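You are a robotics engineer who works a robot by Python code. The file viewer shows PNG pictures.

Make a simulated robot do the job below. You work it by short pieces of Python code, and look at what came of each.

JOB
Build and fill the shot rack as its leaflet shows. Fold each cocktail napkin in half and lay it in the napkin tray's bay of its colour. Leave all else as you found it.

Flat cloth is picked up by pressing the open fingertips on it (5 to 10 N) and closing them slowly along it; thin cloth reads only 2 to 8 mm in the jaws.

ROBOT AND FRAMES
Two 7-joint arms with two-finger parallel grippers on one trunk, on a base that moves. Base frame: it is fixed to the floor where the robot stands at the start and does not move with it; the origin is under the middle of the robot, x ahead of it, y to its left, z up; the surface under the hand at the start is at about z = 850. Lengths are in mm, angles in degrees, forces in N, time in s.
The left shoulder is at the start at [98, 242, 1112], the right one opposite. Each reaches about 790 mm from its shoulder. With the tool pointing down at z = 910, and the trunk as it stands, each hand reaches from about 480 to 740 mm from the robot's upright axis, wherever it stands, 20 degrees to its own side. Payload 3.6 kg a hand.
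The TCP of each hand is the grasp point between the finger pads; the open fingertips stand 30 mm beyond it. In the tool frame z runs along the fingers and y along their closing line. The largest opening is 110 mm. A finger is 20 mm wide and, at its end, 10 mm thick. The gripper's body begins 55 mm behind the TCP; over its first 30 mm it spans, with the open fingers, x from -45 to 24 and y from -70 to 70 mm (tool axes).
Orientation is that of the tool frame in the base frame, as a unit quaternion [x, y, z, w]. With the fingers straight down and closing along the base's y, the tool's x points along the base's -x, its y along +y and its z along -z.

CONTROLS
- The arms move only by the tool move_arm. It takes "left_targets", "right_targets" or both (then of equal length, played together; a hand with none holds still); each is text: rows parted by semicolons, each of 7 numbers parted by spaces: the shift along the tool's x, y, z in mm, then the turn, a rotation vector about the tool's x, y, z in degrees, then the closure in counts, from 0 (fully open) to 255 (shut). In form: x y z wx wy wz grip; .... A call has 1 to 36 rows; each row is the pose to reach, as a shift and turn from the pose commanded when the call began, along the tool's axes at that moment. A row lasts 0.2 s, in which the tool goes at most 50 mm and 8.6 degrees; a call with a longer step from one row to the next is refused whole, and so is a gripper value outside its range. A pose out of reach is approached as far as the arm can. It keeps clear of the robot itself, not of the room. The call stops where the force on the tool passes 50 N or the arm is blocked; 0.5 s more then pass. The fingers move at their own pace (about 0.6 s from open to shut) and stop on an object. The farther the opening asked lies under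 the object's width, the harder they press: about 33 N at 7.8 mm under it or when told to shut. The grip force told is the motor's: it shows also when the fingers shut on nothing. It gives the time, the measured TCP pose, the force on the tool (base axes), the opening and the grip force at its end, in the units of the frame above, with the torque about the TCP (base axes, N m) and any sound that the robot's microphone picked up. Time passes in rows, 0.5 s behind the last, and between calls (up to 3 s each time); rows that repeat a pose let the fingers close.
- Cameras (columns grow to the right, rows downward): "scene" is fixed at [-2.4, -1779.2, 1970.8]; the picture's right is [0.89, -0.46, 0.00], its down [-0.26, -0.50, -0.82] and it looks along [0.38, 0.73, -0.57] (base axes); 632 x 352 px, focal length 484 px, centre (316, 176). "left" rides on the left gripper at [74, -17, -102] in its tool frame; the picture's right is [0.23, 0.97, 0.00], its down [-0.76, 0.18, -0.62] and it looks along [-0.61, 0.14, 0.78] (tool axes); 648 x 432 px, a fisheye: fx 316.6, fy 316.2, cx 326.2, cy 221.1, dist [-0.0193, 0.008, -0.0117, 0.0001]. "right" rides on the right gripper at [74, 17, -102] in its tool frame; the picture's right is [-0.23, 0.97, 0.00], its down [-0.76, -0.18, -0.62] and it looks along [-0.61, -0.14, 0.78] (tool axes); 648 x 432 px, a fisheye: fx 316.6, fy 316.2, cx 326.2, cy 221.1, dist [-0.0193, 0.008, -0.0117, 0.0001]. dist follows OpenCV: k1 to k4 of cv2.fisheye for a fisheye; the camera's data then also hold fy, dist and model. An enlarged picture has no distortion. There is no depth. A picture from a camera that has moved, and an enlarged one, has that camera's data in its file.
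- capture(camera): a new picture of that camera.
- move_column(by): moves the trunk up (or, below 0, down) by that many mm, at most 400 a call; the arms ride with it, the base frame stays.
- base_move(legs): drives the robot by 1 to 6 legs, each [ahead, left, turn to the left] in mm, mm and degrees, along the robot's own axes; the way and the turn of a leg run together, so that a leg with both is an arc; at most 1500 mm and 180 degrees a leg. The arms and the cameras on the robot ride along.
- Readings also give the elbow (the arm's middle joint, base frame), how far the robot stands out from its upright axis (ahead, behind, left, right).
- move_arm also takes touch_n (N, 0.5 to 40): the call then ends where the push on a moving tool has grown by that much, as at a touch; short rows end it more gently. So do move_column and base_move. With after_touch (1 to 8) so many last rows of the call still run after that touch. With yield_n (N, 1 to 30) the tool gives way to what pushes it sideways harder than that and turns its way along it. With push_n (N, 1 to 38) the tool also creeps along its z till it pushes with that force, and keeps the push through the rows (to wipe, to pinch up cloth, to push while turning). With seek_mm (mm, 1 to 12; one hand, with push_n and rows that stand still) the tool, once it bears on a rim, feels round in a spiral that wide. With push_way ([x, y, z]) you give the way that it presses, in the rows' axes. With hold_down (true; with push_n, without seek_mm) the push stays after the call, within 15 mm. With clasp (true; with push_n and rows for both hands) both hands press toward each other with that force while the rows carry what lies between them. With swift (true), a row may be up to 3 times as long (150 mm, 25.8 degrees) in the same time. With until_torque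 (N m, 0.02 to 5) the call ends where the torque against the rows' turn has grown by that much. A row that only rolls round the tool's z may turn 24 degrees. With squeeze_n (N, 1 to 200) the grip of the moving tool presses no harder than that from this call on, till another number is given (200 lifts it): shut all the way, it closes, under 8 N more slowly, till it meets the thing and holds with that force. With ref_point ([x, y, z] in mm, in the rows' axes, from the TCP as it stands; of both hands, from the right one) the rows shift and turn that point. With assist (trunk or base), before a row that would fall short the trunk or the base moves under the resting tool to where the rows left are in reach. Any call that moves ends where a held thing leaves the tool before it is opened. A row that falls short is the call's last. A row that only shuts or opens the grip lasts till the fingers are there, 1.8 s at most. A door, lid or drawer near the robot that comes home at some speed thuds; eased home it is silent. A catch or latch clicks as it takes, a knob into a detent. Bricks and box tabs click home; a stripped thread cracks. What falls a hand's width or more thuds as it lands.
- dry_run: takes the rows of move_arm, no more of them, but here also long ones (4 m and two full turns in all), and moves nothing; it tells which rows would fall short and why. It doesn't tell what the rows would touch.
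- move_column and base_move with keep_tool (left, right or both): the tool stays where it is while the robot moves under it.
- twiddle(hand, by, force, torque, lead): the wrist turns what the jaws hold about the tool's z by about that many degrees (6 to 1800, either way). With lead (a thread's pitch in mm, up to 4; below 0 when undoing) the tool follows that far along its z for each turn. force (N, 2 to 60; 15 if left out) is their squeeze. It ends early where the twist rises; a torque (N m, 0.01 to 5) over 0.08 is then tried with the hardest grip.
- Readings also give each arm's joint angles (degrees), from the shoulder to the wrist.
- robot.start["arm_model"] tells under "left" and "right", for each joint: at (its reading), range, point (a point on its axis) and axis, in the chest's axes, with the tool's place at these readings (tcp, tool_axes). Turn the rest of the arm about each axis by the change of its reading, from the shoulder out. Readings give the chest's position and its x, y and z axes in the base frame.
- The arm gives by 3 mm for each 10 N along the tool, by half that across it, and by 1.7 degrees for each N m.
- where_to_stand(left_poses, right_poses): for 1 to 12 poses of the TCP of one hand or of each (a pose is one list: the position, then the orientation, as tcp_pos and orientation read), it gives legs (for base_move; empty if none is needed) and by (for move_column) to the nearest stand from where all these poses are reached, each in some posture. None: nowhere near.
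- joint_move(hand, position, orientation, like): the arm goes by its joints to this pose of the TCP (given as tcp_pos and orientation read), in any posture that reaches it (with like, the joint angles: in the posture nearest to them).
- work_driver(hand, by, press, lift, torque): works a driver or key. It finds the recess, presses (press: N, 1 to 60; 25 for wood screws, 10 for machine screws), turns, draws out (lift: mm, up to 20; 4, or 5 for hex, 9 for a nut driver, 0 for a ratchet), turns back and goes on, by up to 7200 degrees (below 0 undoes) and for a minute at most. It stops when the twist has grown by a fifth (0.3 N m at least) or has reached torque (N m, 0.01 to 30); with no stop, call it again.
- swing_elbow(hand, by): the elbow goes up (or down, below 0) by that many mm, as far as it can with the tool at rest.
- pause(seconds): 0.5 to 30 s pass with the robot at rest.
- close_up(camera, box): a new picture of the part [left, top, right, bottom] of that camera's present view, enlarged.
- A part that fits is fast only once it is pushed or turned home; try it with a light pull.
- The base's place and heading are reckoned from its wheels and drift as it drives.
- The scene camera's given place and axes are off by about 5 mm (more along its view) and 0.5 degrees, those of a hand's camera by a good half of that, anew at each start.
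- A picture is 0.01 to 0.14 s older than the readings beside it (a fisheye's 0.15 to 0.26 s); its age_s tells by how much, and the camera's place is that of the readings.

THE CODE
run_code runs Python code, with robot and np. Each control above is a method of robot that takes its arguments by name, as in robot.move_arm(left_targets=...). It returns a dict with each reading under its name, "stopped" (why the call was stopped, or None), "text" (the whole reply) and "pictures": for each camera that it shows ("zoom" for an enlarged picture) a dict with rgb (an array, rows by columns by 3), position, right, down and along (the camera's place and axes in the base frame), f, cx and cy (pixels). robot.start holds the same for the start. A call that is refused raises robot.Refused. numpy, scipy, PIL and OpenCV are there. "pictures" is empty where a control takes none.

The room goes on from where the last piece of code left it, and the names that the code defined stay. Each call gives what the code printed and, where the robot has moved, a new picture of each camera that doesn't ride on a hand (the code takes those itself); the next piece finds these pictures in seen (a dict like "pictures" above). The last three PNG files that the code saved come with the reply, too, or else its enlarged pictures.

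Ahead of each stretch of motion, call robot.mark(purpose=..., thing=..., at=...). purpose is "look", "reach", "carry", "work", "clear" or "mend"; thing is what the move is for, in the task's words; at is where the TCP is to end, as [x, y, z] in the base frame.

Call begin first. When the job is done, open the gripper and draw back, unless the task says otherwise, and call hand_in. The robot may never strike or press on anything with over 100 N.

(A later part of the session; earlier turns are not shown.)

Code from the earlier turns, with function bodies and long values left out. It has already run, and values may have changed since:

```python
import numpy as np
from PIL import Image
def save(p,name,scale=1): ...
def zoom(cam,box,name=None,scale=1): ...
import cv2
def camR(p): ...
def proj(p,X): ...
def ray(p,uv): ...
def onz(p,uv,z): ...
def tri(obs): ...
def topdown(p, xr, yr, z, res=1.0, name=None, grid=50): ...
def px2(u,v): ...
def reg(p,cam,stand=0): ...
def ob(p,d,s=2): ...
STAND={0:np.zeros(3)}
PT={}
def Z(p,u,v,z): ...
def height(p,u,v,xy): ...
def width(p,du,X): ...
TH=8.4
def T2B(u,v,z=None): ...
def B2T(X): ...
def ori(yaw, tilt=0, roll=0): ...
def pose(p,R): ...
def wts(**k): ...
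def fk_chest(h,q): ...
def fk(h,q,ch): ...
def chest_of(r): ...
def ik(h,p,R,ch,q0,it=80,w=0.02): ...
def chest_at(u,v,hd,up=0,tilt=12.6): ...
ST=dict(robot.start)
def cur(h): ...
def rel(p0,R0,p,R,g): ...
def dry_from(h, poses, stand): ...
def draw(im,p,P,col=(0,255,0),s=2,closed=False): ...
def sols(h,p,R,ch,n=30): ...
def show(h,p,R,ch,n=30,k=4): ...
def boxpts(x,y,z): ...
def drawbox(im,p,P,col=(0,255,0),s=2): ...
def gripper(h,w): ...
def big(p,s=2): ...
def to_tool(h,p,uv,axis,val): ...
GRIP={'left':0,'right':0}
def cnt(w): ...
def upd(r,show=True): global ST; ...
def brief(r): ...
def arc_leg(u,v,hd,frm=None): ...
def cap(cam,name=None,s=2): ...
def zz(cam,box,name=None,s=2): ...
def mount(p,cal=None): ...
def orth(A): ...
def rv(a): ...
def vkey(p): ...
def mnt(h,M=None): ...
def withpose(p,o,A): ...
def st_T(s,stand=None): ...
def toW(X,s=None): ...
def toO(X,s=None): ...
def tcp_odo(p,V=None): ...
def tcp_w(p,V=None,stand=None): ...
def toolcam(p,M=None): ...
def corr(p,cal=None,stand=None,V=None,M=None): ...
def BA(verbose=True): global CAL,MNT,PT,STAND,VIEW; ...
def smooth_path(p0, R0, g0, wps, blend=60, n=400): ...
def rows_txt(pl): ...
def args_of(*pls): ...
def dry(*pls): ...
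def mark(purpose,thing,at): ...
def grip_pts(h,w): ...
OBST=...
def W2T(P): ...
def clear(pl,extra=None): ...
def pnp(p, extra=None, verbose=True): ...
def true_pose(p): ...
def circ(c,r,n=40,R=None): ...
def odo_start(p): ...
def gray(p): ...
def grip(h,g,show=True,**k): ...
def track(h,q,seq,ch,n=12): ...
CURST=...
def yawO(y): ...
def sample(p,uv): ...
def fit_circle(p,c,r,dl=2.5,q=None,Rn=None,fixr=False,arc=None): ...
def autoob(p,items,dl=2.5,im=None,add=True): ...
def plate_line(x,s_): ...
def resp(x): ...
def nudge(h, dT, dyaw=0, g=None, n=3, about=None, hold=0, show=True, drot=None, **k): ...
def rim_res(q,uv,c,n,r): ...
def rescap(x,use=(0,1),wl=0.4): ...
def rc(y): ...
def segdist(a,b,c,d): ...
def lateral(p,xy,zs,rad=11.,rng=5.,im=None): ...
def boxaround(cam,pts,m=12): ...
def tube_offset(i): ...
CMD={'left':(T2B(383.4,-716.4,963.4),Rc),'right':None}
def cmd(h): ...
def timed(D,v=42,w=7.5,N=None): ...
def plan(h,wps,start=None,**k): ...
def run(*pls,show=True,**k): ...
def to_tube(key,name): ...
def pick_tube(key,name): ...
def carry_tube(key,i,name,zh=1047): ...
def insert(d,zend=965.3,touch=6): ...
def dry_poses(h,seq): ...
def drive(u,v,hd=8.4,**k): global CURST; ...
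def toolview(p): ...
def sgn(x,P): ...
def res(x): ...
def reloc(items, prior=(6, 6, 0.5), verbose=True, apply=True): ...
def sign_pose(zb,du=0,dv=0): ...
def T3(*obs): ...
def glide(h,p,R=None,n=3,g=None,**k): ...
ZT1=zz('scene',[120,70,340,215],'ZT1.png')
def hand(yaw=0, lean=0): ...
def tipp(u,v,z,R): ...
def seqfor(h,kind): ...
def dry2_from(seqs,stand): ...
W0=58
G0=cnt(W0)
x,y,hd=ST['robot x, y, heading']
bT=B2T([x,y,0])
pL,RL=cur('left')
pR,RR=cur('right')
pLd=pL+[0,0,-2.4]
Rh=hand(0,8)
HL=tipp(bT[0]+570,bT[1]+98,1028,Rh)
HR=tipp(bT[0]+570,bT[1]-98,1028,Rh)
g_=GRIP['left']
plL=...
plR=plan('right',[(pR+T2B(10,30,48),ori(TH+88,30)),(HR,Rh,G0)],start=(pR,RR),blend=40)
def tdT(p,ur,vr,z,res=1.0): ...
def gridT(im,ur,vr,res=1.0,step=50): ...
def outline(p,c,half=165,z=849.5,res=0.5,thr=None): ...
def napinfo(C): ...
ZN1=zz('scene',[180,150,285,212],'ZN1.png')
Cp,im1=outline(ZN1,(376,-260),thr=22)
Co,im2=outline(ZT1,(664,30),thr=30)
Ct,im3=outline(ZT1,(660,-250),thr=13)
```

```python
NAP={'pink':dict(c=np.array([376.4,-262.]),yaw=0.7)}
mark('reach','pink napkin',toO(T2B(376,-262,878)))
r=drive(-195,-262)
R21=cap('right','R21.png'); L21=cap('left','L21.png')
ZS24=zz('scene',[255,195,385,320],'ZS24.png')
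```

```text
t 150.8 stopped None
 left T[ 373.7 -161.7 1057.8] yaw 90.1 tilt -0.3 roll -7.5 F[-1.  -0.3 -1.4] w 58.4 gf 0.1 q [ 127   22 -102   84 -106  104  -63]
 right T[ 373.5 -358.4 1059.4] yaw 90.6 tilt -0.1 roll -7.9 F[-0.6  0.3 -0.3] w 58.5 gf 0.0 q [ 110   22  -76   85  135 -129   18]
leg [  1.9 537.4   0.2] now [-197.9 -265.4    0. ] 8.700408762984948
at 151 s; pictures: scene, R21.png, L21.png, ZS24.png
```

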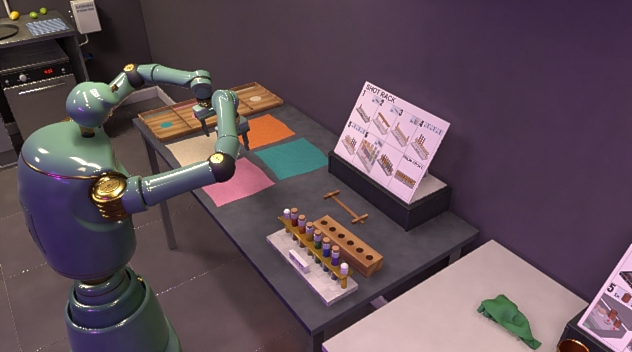

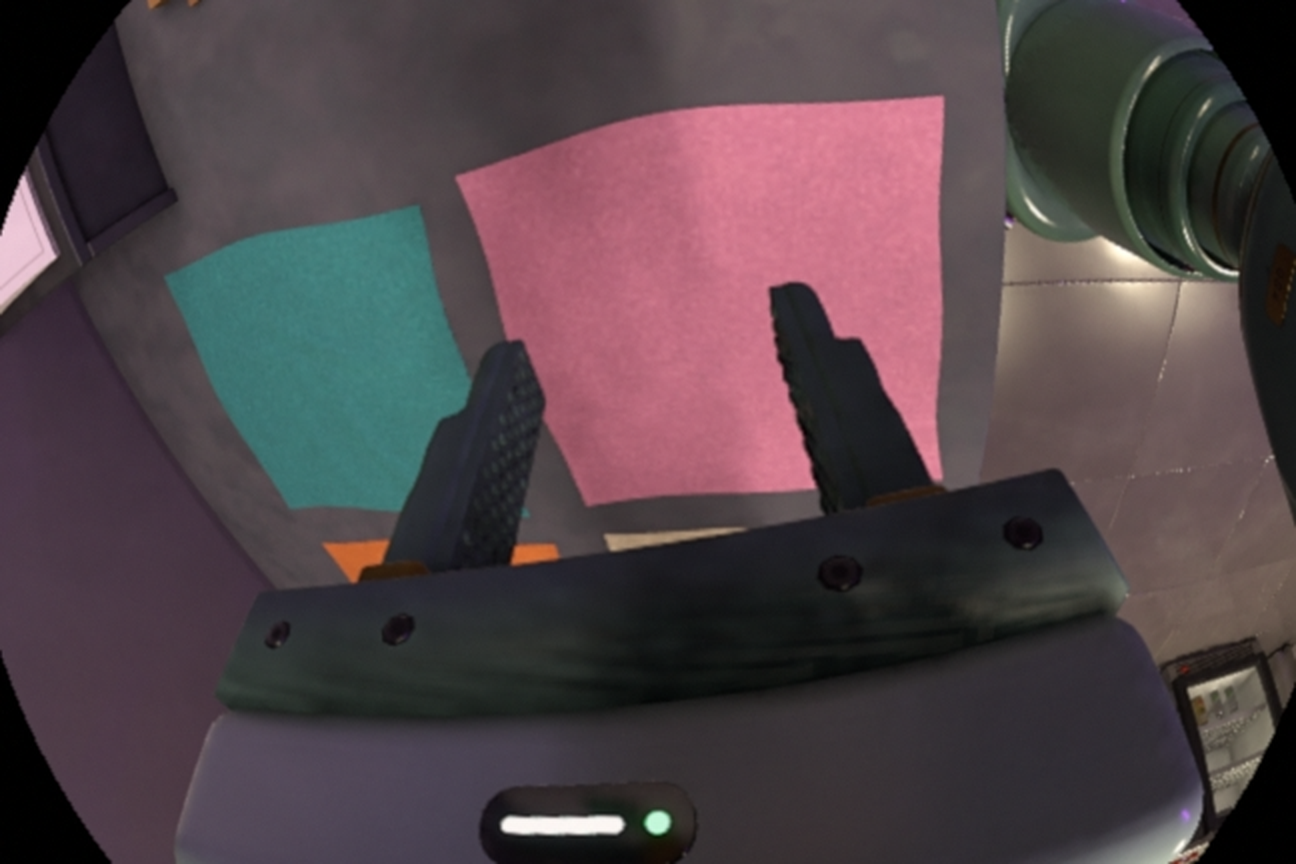

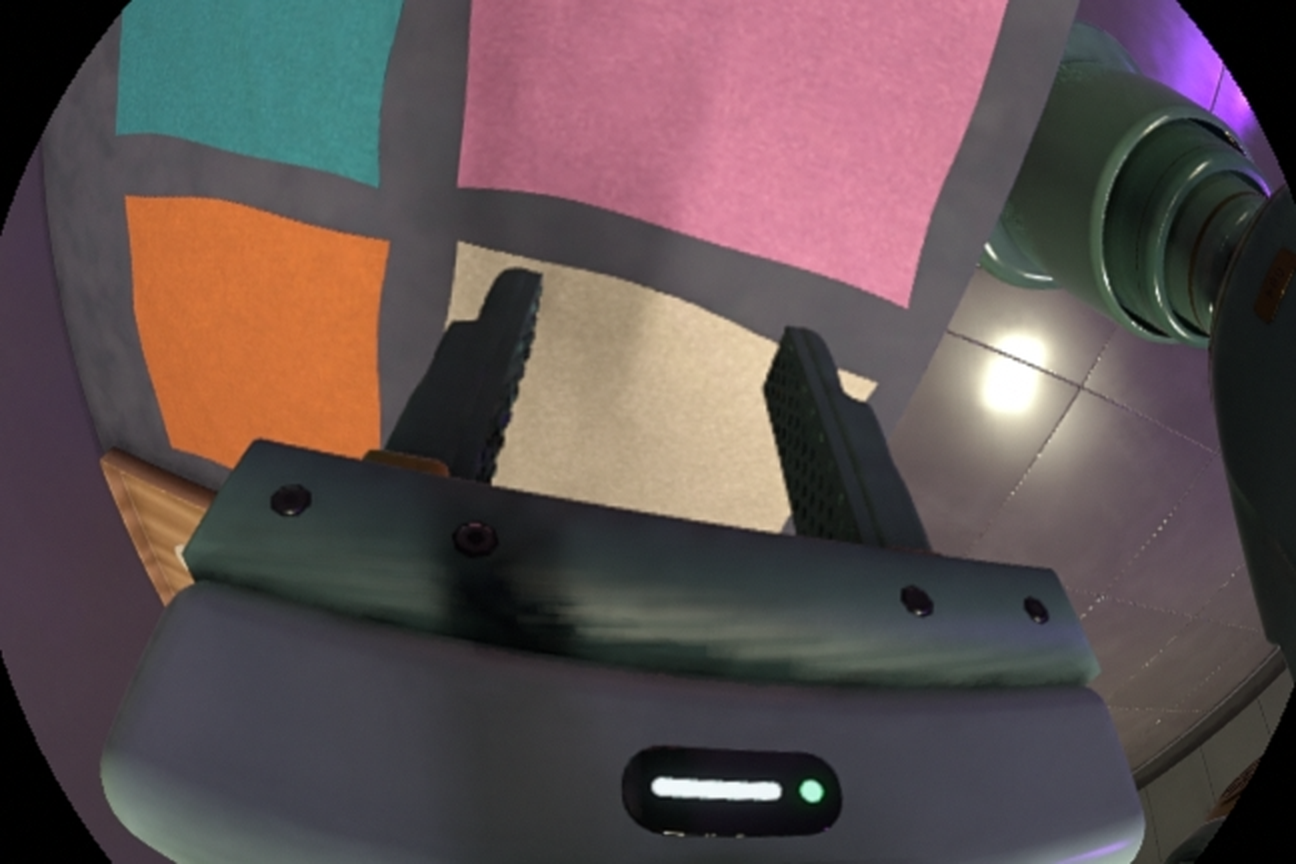

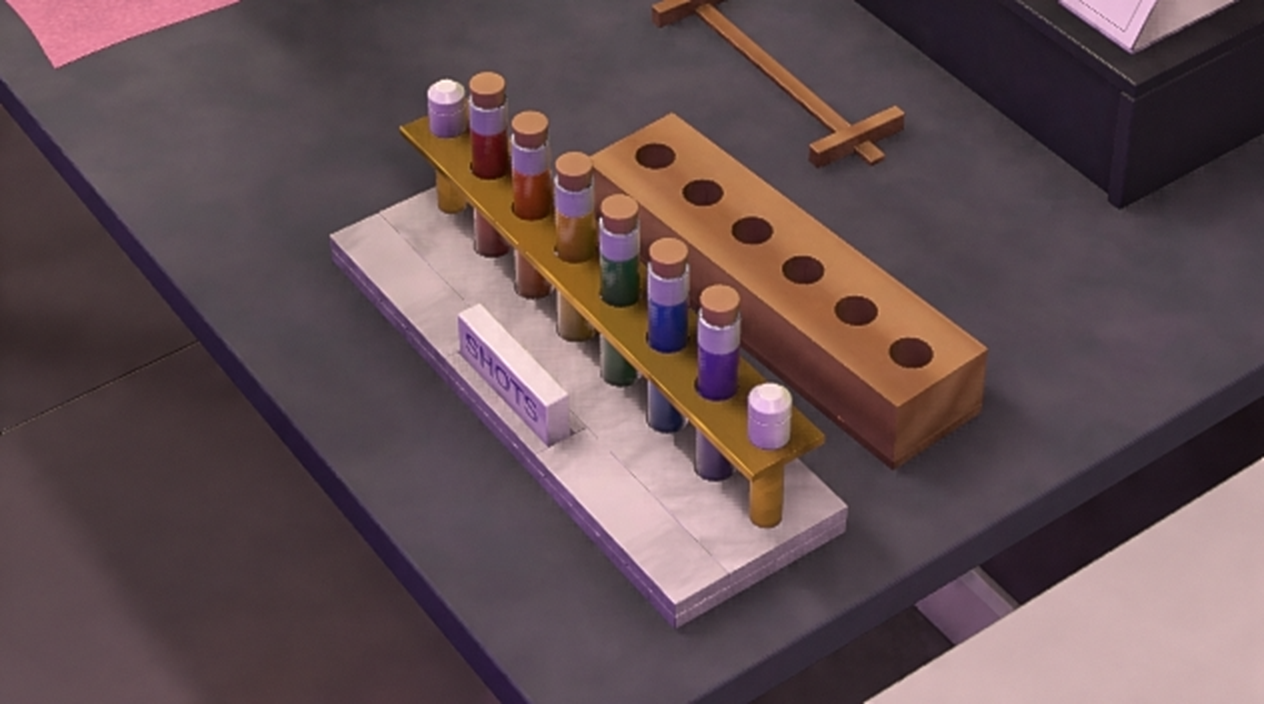

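```python
it=[(R21,'pinkNR',(943,96)),(R21,'pinkFR',(456,178)),(R21,'pinkFL',(588,507)),(R21,'tealNR',(419,206)),(R21,'tealNL',(529,517)),(R21,'crFR',(605,535)),
    (L21,'pinkNL',(909,309)),(L21,'pinkFL',(458,186)),(L21,'crFR',(457,240)),(L21,'crNR',(878,383)),(L21,'orNR',(389,241)),(L21,'tealNL',(379,188))]
for p,n,uv in it: print(p['cam'],n,W2T(PT[n]),W2T(Z(p,*uv,849.5))[:2])
reloc(it)
for p,n,uv in it: print(p['cam'],n,W2T(Z(p,*uv,849.5)-PT[n])[:2])
for n,p,uv in (('tealFR',R21,(166,277)),('tealFL',R21,(290,507)),('tealFL',L21,(117,134)),('orFR',L21,(125,195)),('trayFR',L21,(101,460))): print(n,W2T(Z(p,*uv,849.5 if n[:4]!='tray' else 872.5)))
ZN2=zz('scene',[160,120,285,212],'ZN2.png')
```

```text
right pinkNR [ 252.5 -384.9  847.6] [ 251.9 -382.3]
right pinkFR [ 505.2 -383.2  848.7] [ 503.4 -380.2]
right pinkFL [ 500.3 -134.   847.9] [ 498.9 -132.7]
right tealNR [ 532.6 -373.4  848.4] [ 531.7 -370.8]
right tealNL [ 549.6 -125.4  847.8] [ 549.3 -125.2]
right crFR [ 496.6 -101.4  847.8] [ 494.5 -102. ]
left pinkNL [ 248.3 -135.5  848.3] [ 247.5 -130.7]
left pinkFL [ 500.3 -134.   847.9] [ 499.9 -130.5]
left crFR [ 496.6 -101.4  847.8] [496.9 -98.7]
left crNR [243.9 -84.9 847.8] [245.2 -81.5]
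left orNR [540.9 -93.1 847.8] [540.7 -89.5]
left tealNL [ 549.6 -125.4  847.8] [ 549.4 -121.2]
stand [-3.3 -2.6 -0.1] -> [-2.2 -7.6  0. ] res [-0.4  0.8 -0.4  0.3 -0.3  0.3  0.3  0.2  0.8  0.6 -0.4  1.  -0.6 -1.1  0.2 -0.4  0.6  0.1  0.3 -0.   0.4 -0.7  0.5 -1. ]
right pinkNR [-0.1 -1.4]
right pinkFR [-1.2 -0.4]
right pinkFL [-1.5 -2.1]
right tealNR [-0.3 -0.7]
right tealNL [-0.3 -3.1]
right crFR [-2.1 -4.1]
left pinkNL [-0.9  0.8]
left pinkFL [-0.5  0.1]
left crFR [ 0.3 -0.8]
left crNR [ 1.1 -0.7]
left orNR [-0.3  0.3]
left tealNL [-0.2  0.9]
tealFR [ 779.2 -393.7  849.5]
tealFL [ 797.6 -150.   849.5]
tealFL [ 799.5 -145.5  849.5]
orFR [792.3 -96.  849.5]
trayFR [908.5 193.4 872.5]
at 151 s; pictures: ZN2.png
```

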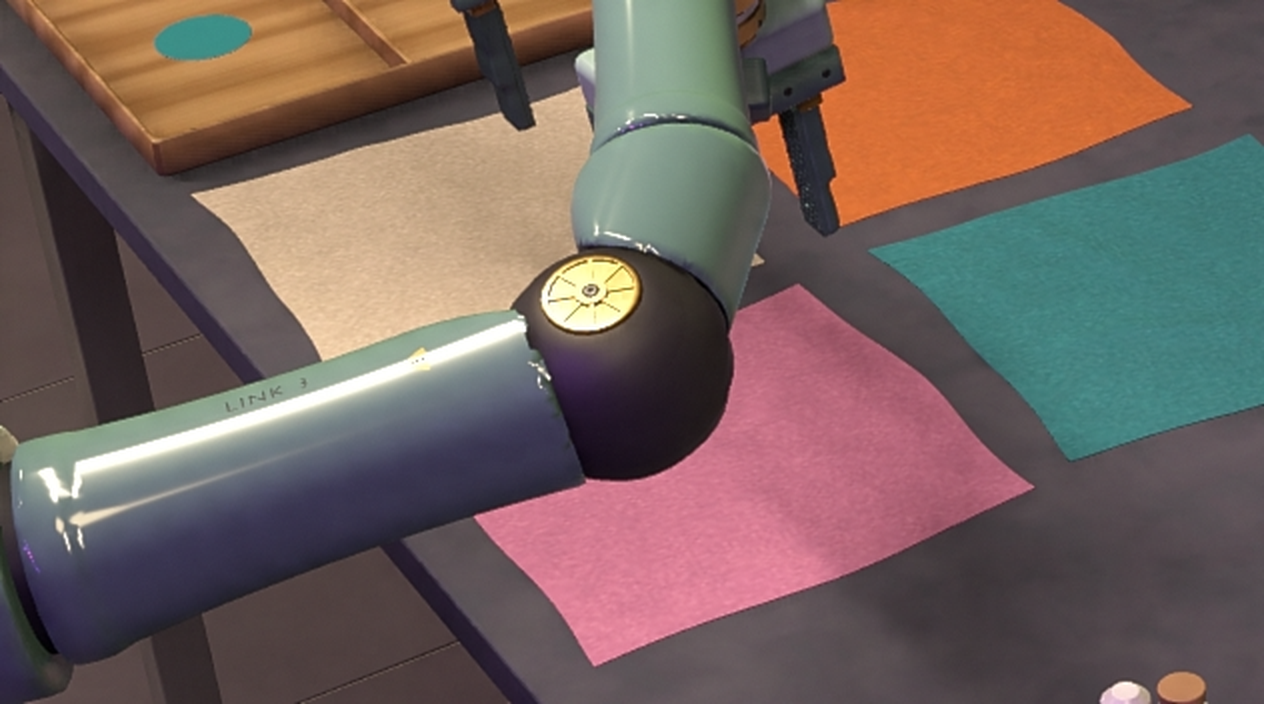

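```python
HS=98.
def nap_from(K):
    K={k:np.array(v[:2]) for k,v in K.items()}; c=sum(K.values())/4
    dv=(K['NL']+K['FL']-K['NR']-K['FR'])/2; du=(K['FL']+K['FR']-K['NL']-K['NR'])/2
    return dict(c=c,yaw=np.degrees(np.arctan2(-dv[0],dv[1])),yaw_u=np.degrees(np.arctan2(du[1],du[0])),size=(np.linalg.norm(du),np.linalg.norm(dv)))
NAP['pink']=nap_from({k:W2T(PT['pink'+k]) for k in ('NL','NR','FL','FR')}); print(NAP['pink'])
def pair(u,v,z,yaw=0,lean=0,hs=HS):
    # fingertip line centre in world table coordinates -> TCP poses of both hands in odometry
    R=hand(yaw-STAND[CURST][2],lean); a=np.radians(yaw); out={}
    for h,sg in (('left',1),('right',-1)):
        out[h]=(toO(T2B(u-sg*hs*np.sin(a),v+sg*hs*np.cos(a),z))-30*R.apply([0,0,1]),R)
    return out
def plan2(seq,g=None,**k):
    pls=[plan(h,[(s[h][0],s[h][1])+((s['g'],) if 'g' in s else ()) for s in seq],**k) for h in ('left','right')]
    n=max(len(p['rows']) for p in pls)
    for p in pls: p['rows']=timed(p['D'],p['v'],p['w'],n)
    return pls
N=NAP['pink']; c=N['c']+[0.8,-1]
pls=plan2([pair(*c,890,N['yaw']),pair(*c,856,N['yaw'])],blend=20)
dry(*pls)
r=run(*pls)
R22=cap('right','R22.png'); L22=cap('left','L22.png')
print({h:B2T(CMD[h][0]) for h in CMD})
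```

```text
{'c': array([ 376.6, -259.4]), 'yaw': np.float64(1.042657607273545), 'yaw_u': np.float64(0.37042295257292335), 'size': (np.float64(252.33991727523727), np.float64(249.3952916675306))}
dry (7 rows): every row is in reach
t 152.7 stopped None
 left T[ 378.1 -157.7  887.1] yaw 91.1 tilt 0.2 roll -0.1 F[0.  0.1 0.3] w 58.4 gf 0.0 q [ 108   21 -107   80 -109   91  -58]
 right T[ 381.5 -354.2  886.3] yaw 90.9 tilt 0.1 roll 0.1 F[ 0.9 -0.1 -0.3] w 58.5 gf 0.1 q [  88   19  -75   78  115 -120    7]
 left joints allow a turn about the tool's z of: [110.0, -250.0] | right joints allow a turn about the tool's z of: [200.0, -190.0]
{'left': array([ 379. , -155.7,  886. ]), 'right': array([ 382.4, -351.6,  886. ])}
at 153 s; pictures: scene, R22.png, L22.png
```

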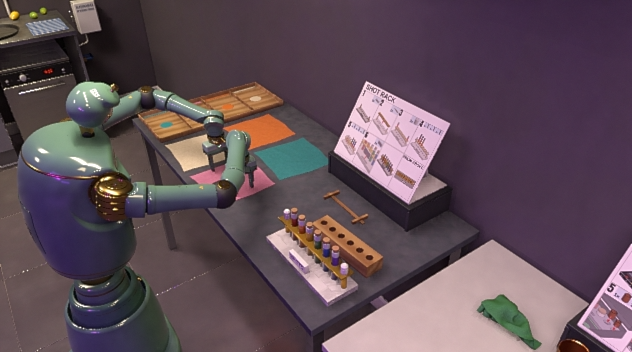

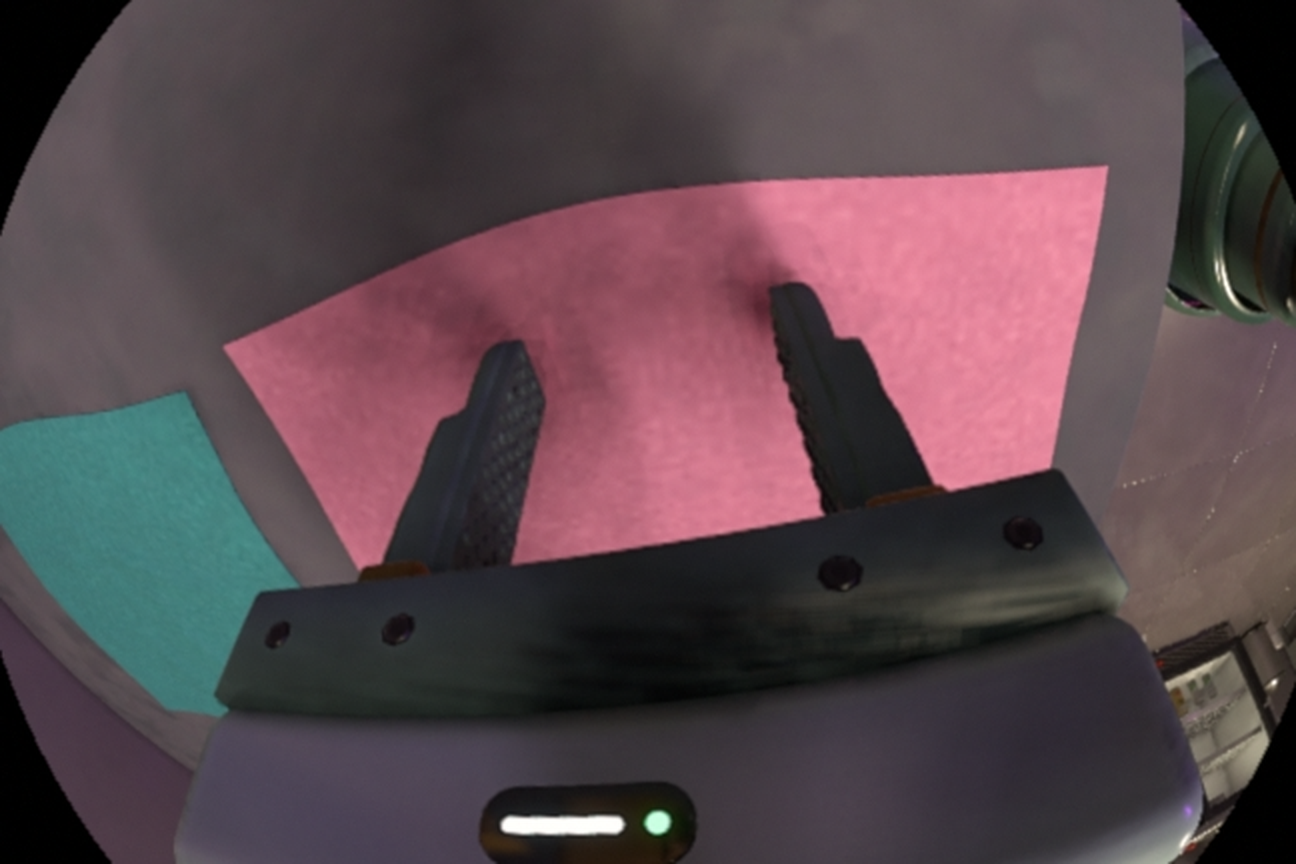

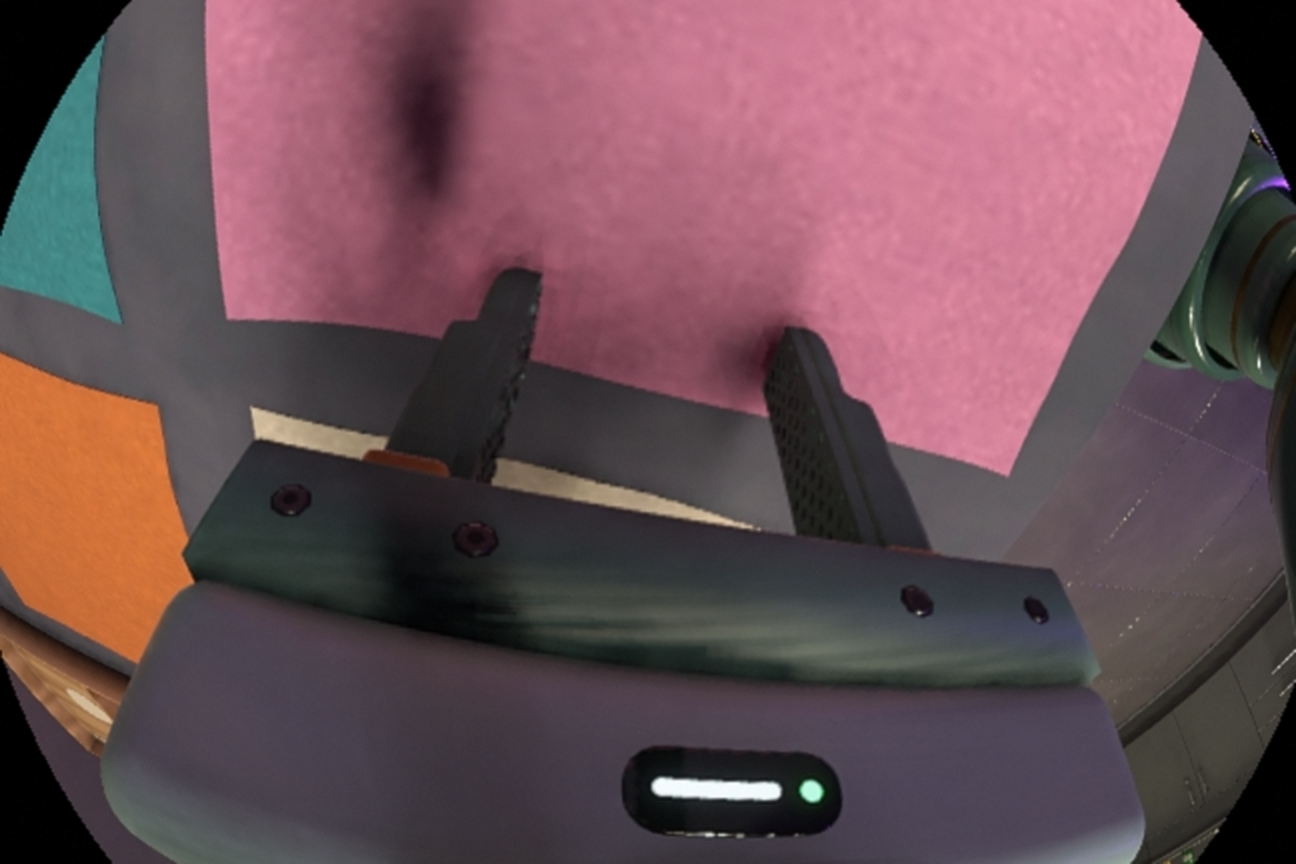

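```python
def centring(p,a,b,L=250.):
    # corners a (near), b (far) on this hand's side; height chosen so that they lie L apart
    from scipy.optimize import brentq
    z=brentq(lambda z:np.linalg.norm(Z(p,*a,z)-Z(p,*b,z))-L,820,880)
    A,B=W2T(Z(p,*a,z)),W2T(Z(p,*b,z)); t,R=true_pose(p); tip=W2T(t+30*R.apply([0,0,1])); e=(B-A)/L
    print(p['cam'],'z %.1f'%z,A[:2],B[:2],'tip',tip,'off centre (far +) %.1f, from edge %.1f'%(np.dot(tip-(A+B)/2,e),np.cross(e,tip-A)[2]))
centring(R22,(1108,165),(223,347),252); centring(L22,(1009,477),(227,319),252)
```

```text
right z 848.5 [ 250.7 -391.6] [ 502.7 -388.9] tip [ 378.3 -360.9  856.3] off centre (far +) 1.9, from edge 29.3
left z 850.1 [ 246.7 -141.7] [ 498.7 -139.7] tip [ 374.8 -164.4  857.1] off centre (far +) 1.9, from edge -23.7
at 153 s; pictures: none, as the robot has not moved
```

```python
reloc([(R22,'pinkNR',(1108,165)),(R22,'pinkFR',(223,347)),(R22,'tealNR',(186,392)),(L22,'pinkNL',(1009,477)),(L22,'pinkFL',(227,319)),(L22,'crFR',(250,405)),(L22,'orNR',(158,405)),(L22,'tealNL',(122,324))])
def both(fn):
    return [dict(h=h,p0=cmd(h)[0],R0=cmd(h)[1],rows=fn(h,*cmd(h))) for h in ('left','right')]
d=T2B(-1.5,-4.5,-3)
mark('work','pinch the pink napkin along its midline',cmd('right')[0]+d)
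r=run(*both(lambda h,p,R:[(p+d,R,G0)]*7),push_n=7)
print(r['text'])
R23=cap('right','R23.png'); L23=cap('left','L23.png')
```

```text
stand [-2.2 -7.6  0. ] -> [-1.3 -2.7  0.1] res [-0.6  1.2 -0.3  0.6 -0.4  0.4 -1.2 -0.3  1.  -0.7  0.7  0.1  0.4 -1.1  1.  -1.2]
t 154.7 stopped None
 left T[ 377.7 -162.7  881.7] yaw 91.2 tilt 0.3 roll -0.2 F[0.  2.4 5. ] w 58.4 gf 0.0 q [ 108   20 -107   80 -109   91  -58]
 right T[ 380.7 -358.   881. ] yaw 90.9 tilt 0.2 roll 0.1 F[-0.1 -0.5  5.9] w 57.6 gf 1.5 q [  87   20  -75   79  115 -119    6]
 left joints allow a turn about the tool's z of: [110.0, -250.0] | right joints allow a turn about the tool's z of: [200.0, -190.0]
t: 154.7
left_tcp_pos: [397.4, -105.8, 881.7]
left_orientation: [0.764, -0.646, -0.001, -0.003]
left_force: [0.0, 2.4, 5.0]
left_mean force: [0.48, 2.07, 7.12]
left_wrist_torque: [0.07, 0.1, -0.01]
left_grip_width: 58.4
left_grip_force: 0.0
left_joint angles: [107.5, 19.9, -106.9, 79.7, -109.4, 91.0, -58.0]
left_elbow: [191.8, 88.4, 1139.0]
right_tcp_pos: [428.9, -298.5, 881.0]
right_orientation: [0.762, -0.647, -0.002, -0.001]
right_force: [-0.1, -0.5, 5.9]
right_mean force: [0.09, 0.38, 6.36]
right_wrist_torque: [-0.03, 0.02, -0.04]
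right_grip_width: 57.6
right_grip_force: 1.5
right_joint angles: [87.3, 19.8, -75.0, 78.9, 114.6, -118.8, 6.0]
right_elbow: [281.5, -546.1, 1045.4]
left joints allow a turn about the tool's z of: [110.0, -250.0]
right joints allow a turn about the tool's z of: [200.0, -190.0]
trunk travel left (down, up): [-234.0, 529.0]
robot x, y, heading: [-153.7, -289.4, 8.8]
stands out: [629.0, 326.0, 395.0, 393.0]
chest position: [-76.6, -278.3, 1121.0]
chest axes: [[0.9659, 0.1484, -0.2122], [-0.1519, 0.9884, -0.0002], [0.2097, 0.0324, 0.9772]]
at 155 s; pictures: scene, R23.png, L23.png
```

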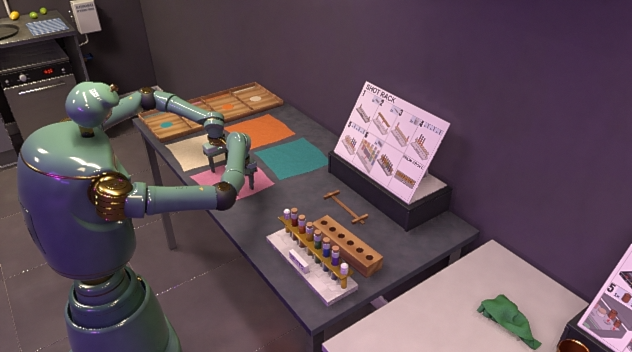

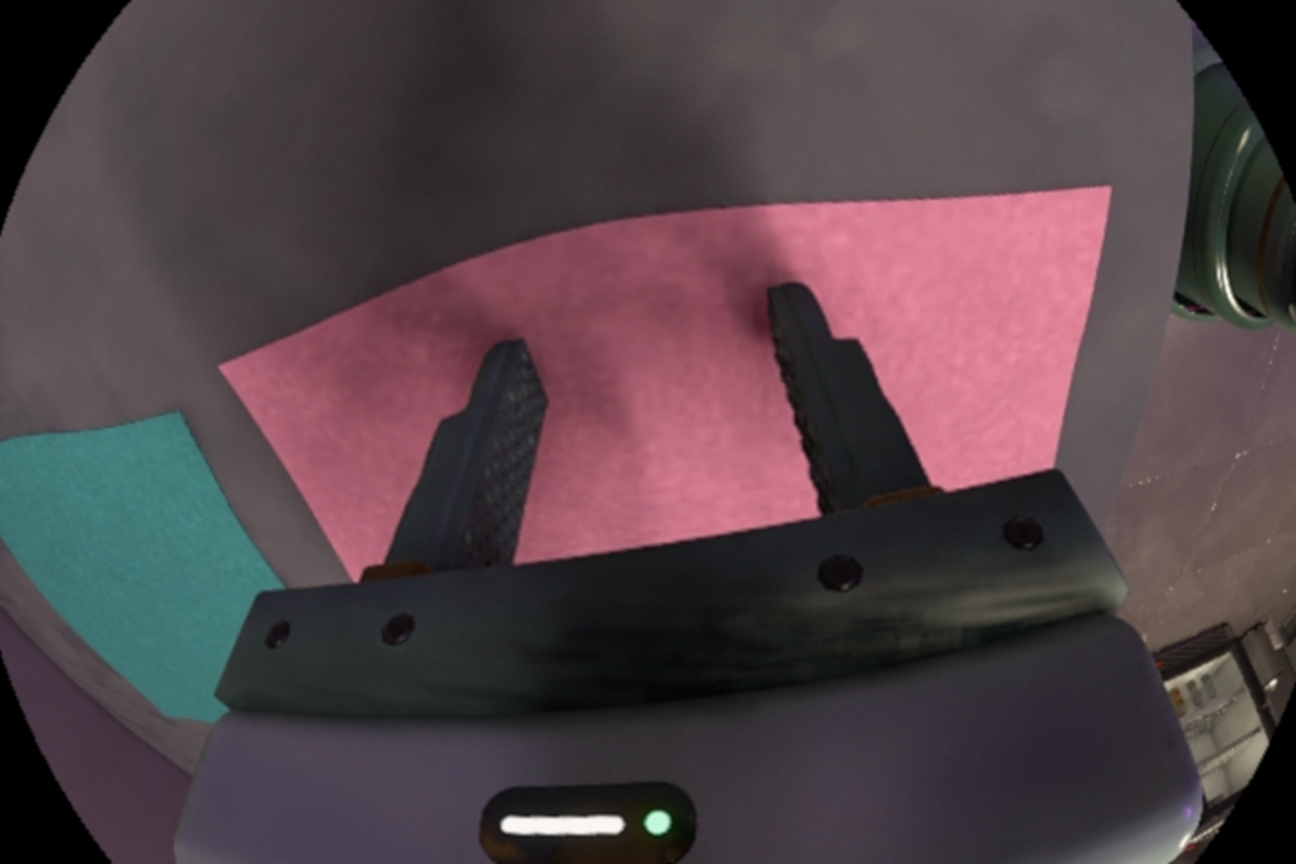

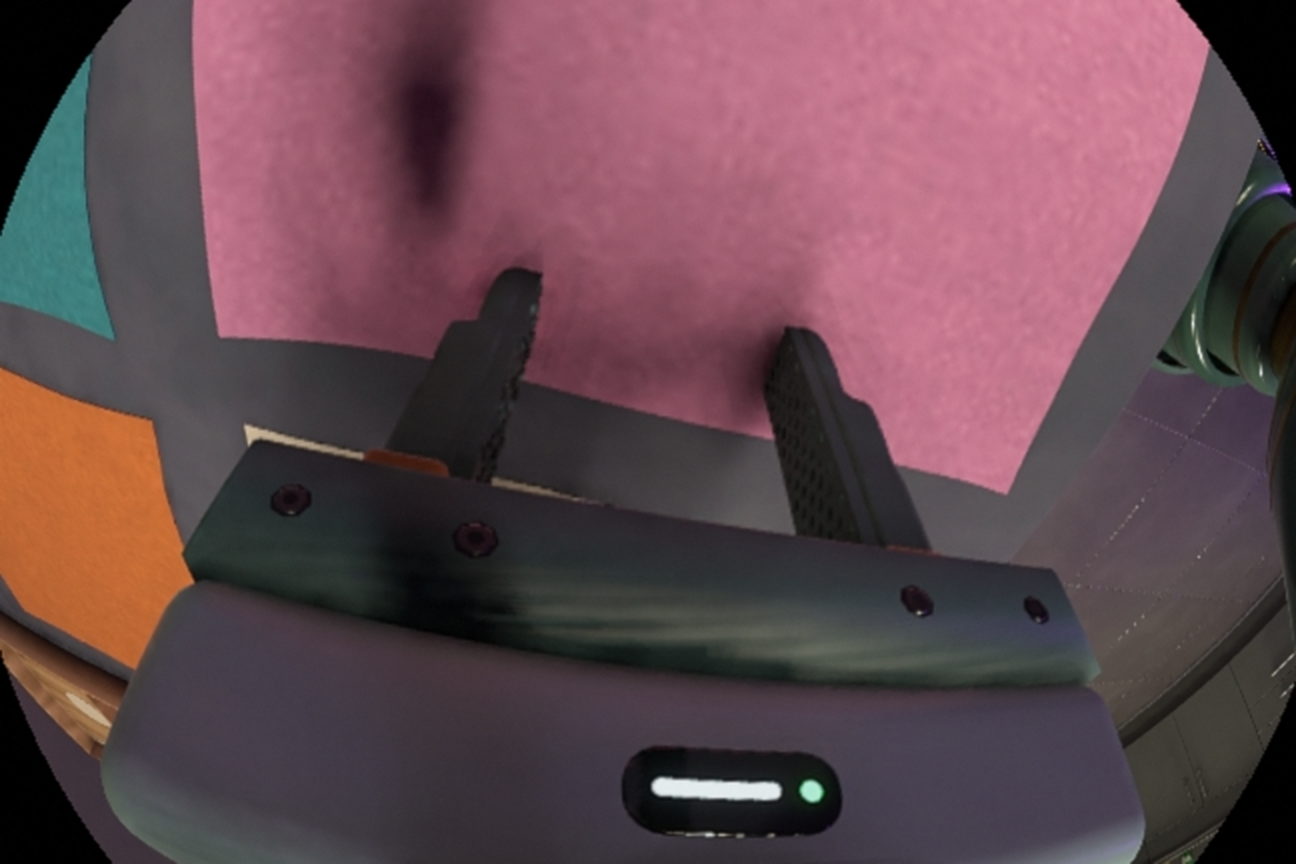

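```python
gs=[cnt(w) for w in (53,47,41,35,29,23,17,11,5)]+[255,255]
r=run(*both(lambda h,p,R:[(p,R,g) for g in gs]),push_n=7)
print([l for l in r['text'].split('\n') if 'torque' in l])
R24=cap('right','R24.png'); L24=cap('left','L24.png'); ZN3=zz('scene',[180,140,290,212],'ZN3.png')
```

```text
t 159.2 stopped None
 left T[ 376.  -162.   881.9] yaw 91.1 tilt -0.0 roll -0.2 F[-0.6  1.1  4.7] w 2.3 gf 33.0 q [ 107   20 -107   80 -110   91  -58]
 right T[ 380.5 -357.9  881. ] yaw 91.0 tilt 0.3 roll -0.2 F[-0.5  0.   7.7] w 2.3 gf 33.2 q [  87   20  -75   79  114 -119    6]
 left joints allow a turn about the tool's z of: [110.0, -250.0] | right joints allow a turn about the tool's z of: [200.0, -190.0]
['left_wrist_torque: [0.04, 0.05, 0.0]', 'right_wrist_torque: [-0.12, 0.03, 0.04]']
at 159 s; pictures: scene, R24.png, L24.png, ZN3.png
```

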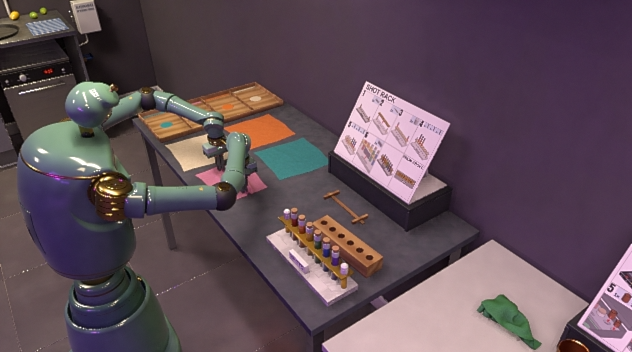

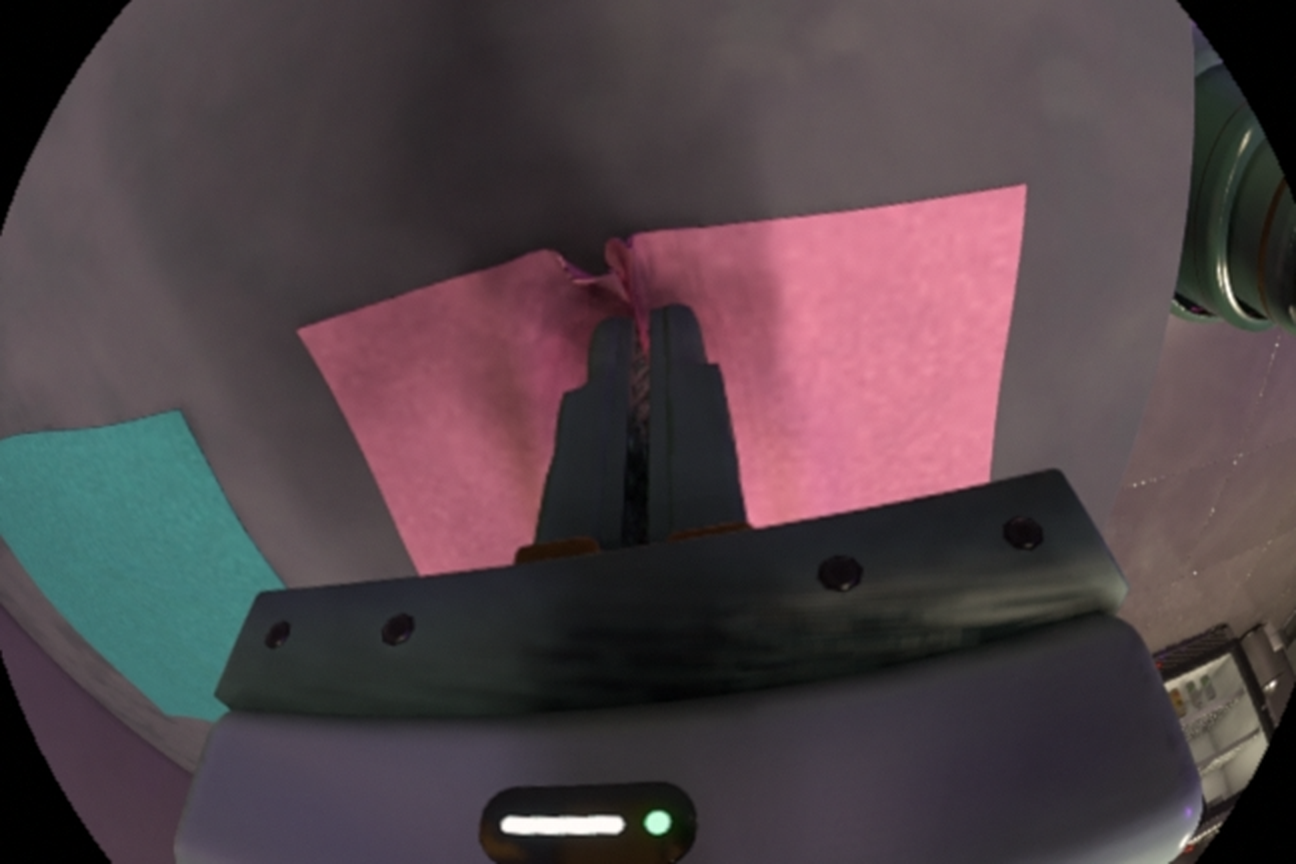

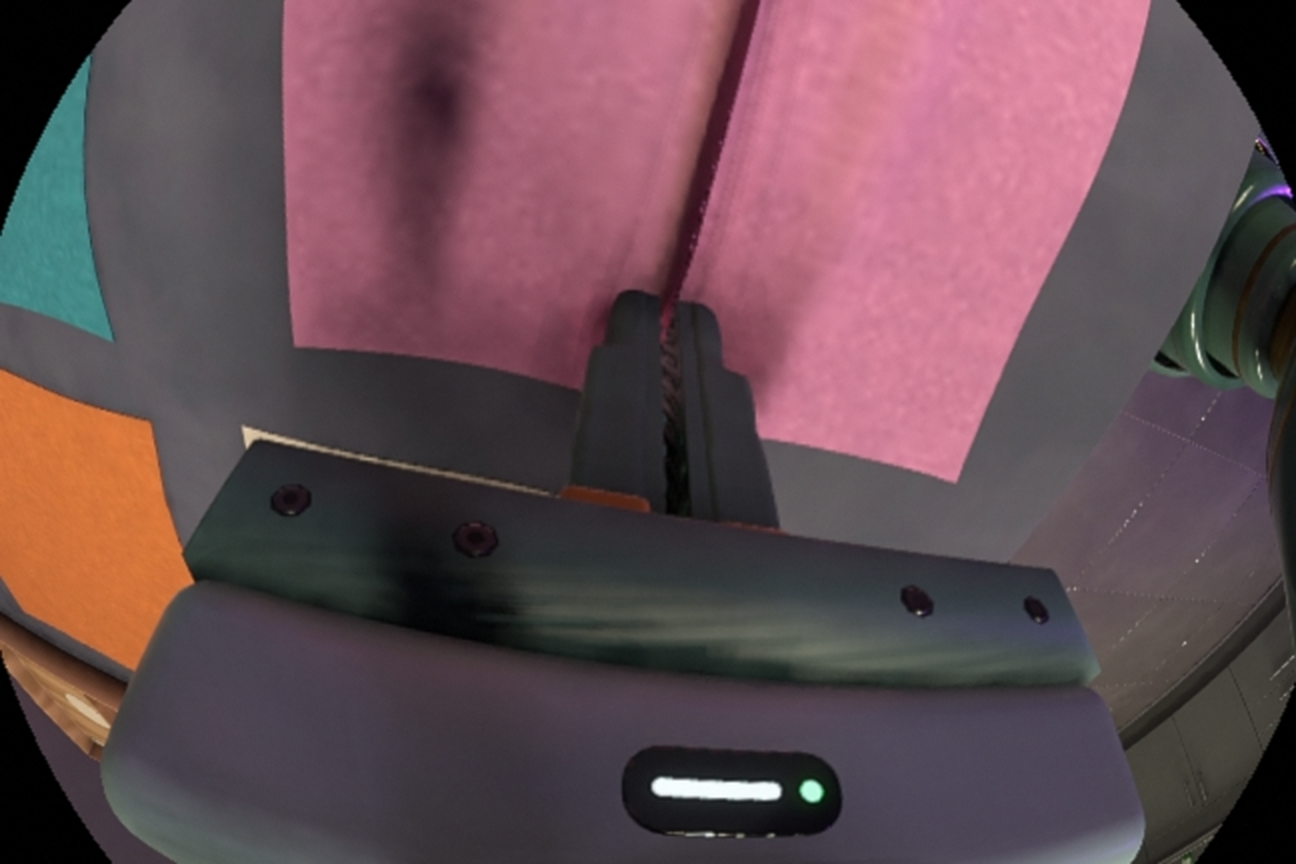

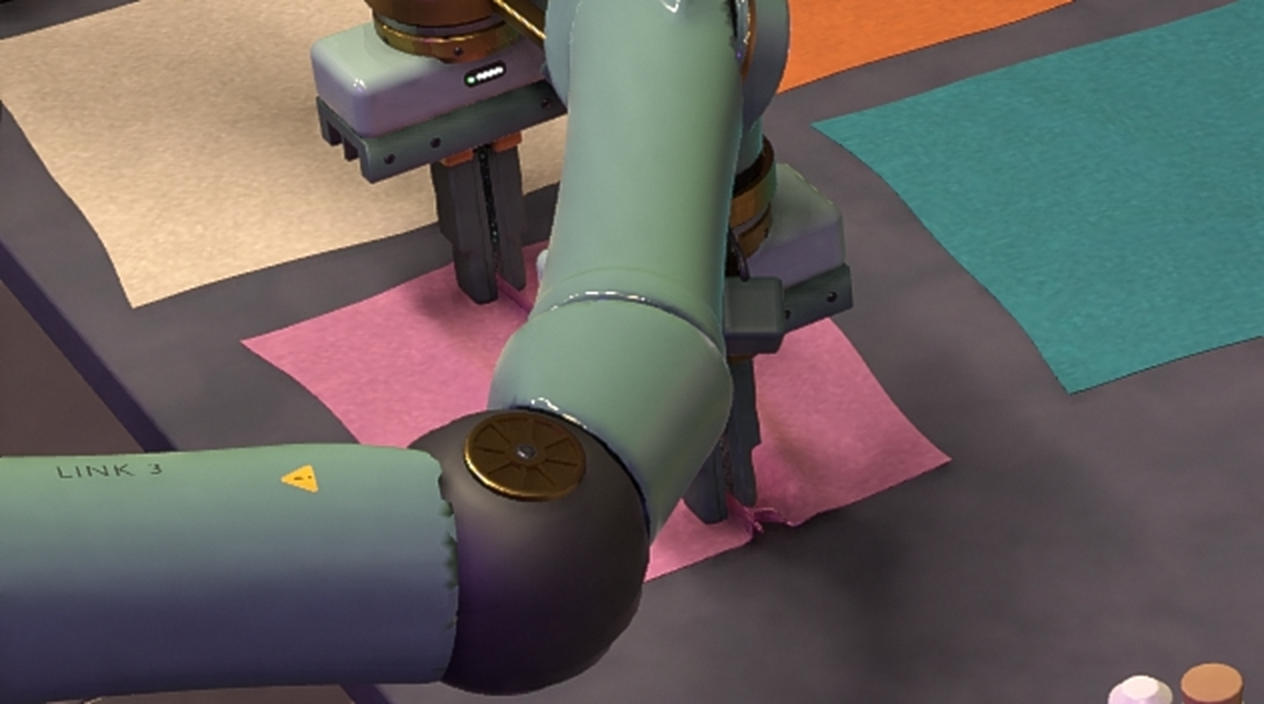

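```python
def halves(p,a,b,z=849.3):
    A,B=W2T(Z(p,*a,z)),W2T(Z(p,*b,z)); t,R=true_pose(p); tip=W2T(t+30*R.apply([0,0,1])); e=W2T(R.apply([0,1,0])); e=e*np.sign(e[0])
    print(p['cam'],A[:2],B[:2],'tip',tip,'near %.1f far %.1f'%(np.dot(tip-A,e),np.dot(B-tip,e)))
halves(R23,(1111,186),(218,366)); halves(L23,(1006,494),(218,336))
halves(R24,(1026,184),(297,331)); halves(L24,(957,483),(294,346))
zz('right',[260,90,380,200],'z1.png'); zz('left',[280,80,400,200],'z2.png')
```

```text
right [ 255.1 -386.3] [ 503.4 -384.3] tip [ 379.2 -359.4  851. ] near 124.5 far 123.8
left [ 249. -138.] [ 500.9 -135.7] tip [ 376.  -164.1  851.7] near 126.3 far 125.6
right [ 283.  -387.8] [ 469.5 -385.9] tip [ 379.1 -359.3  851. ] near 96.6 far 89.9
left [ 269.5 -137.1] [ 471.7 -136.9] tip [ 374.3 -163.5  851.9] near 104.2 far 98.0
at 159 s; pictures: z1.png, z2.png
```

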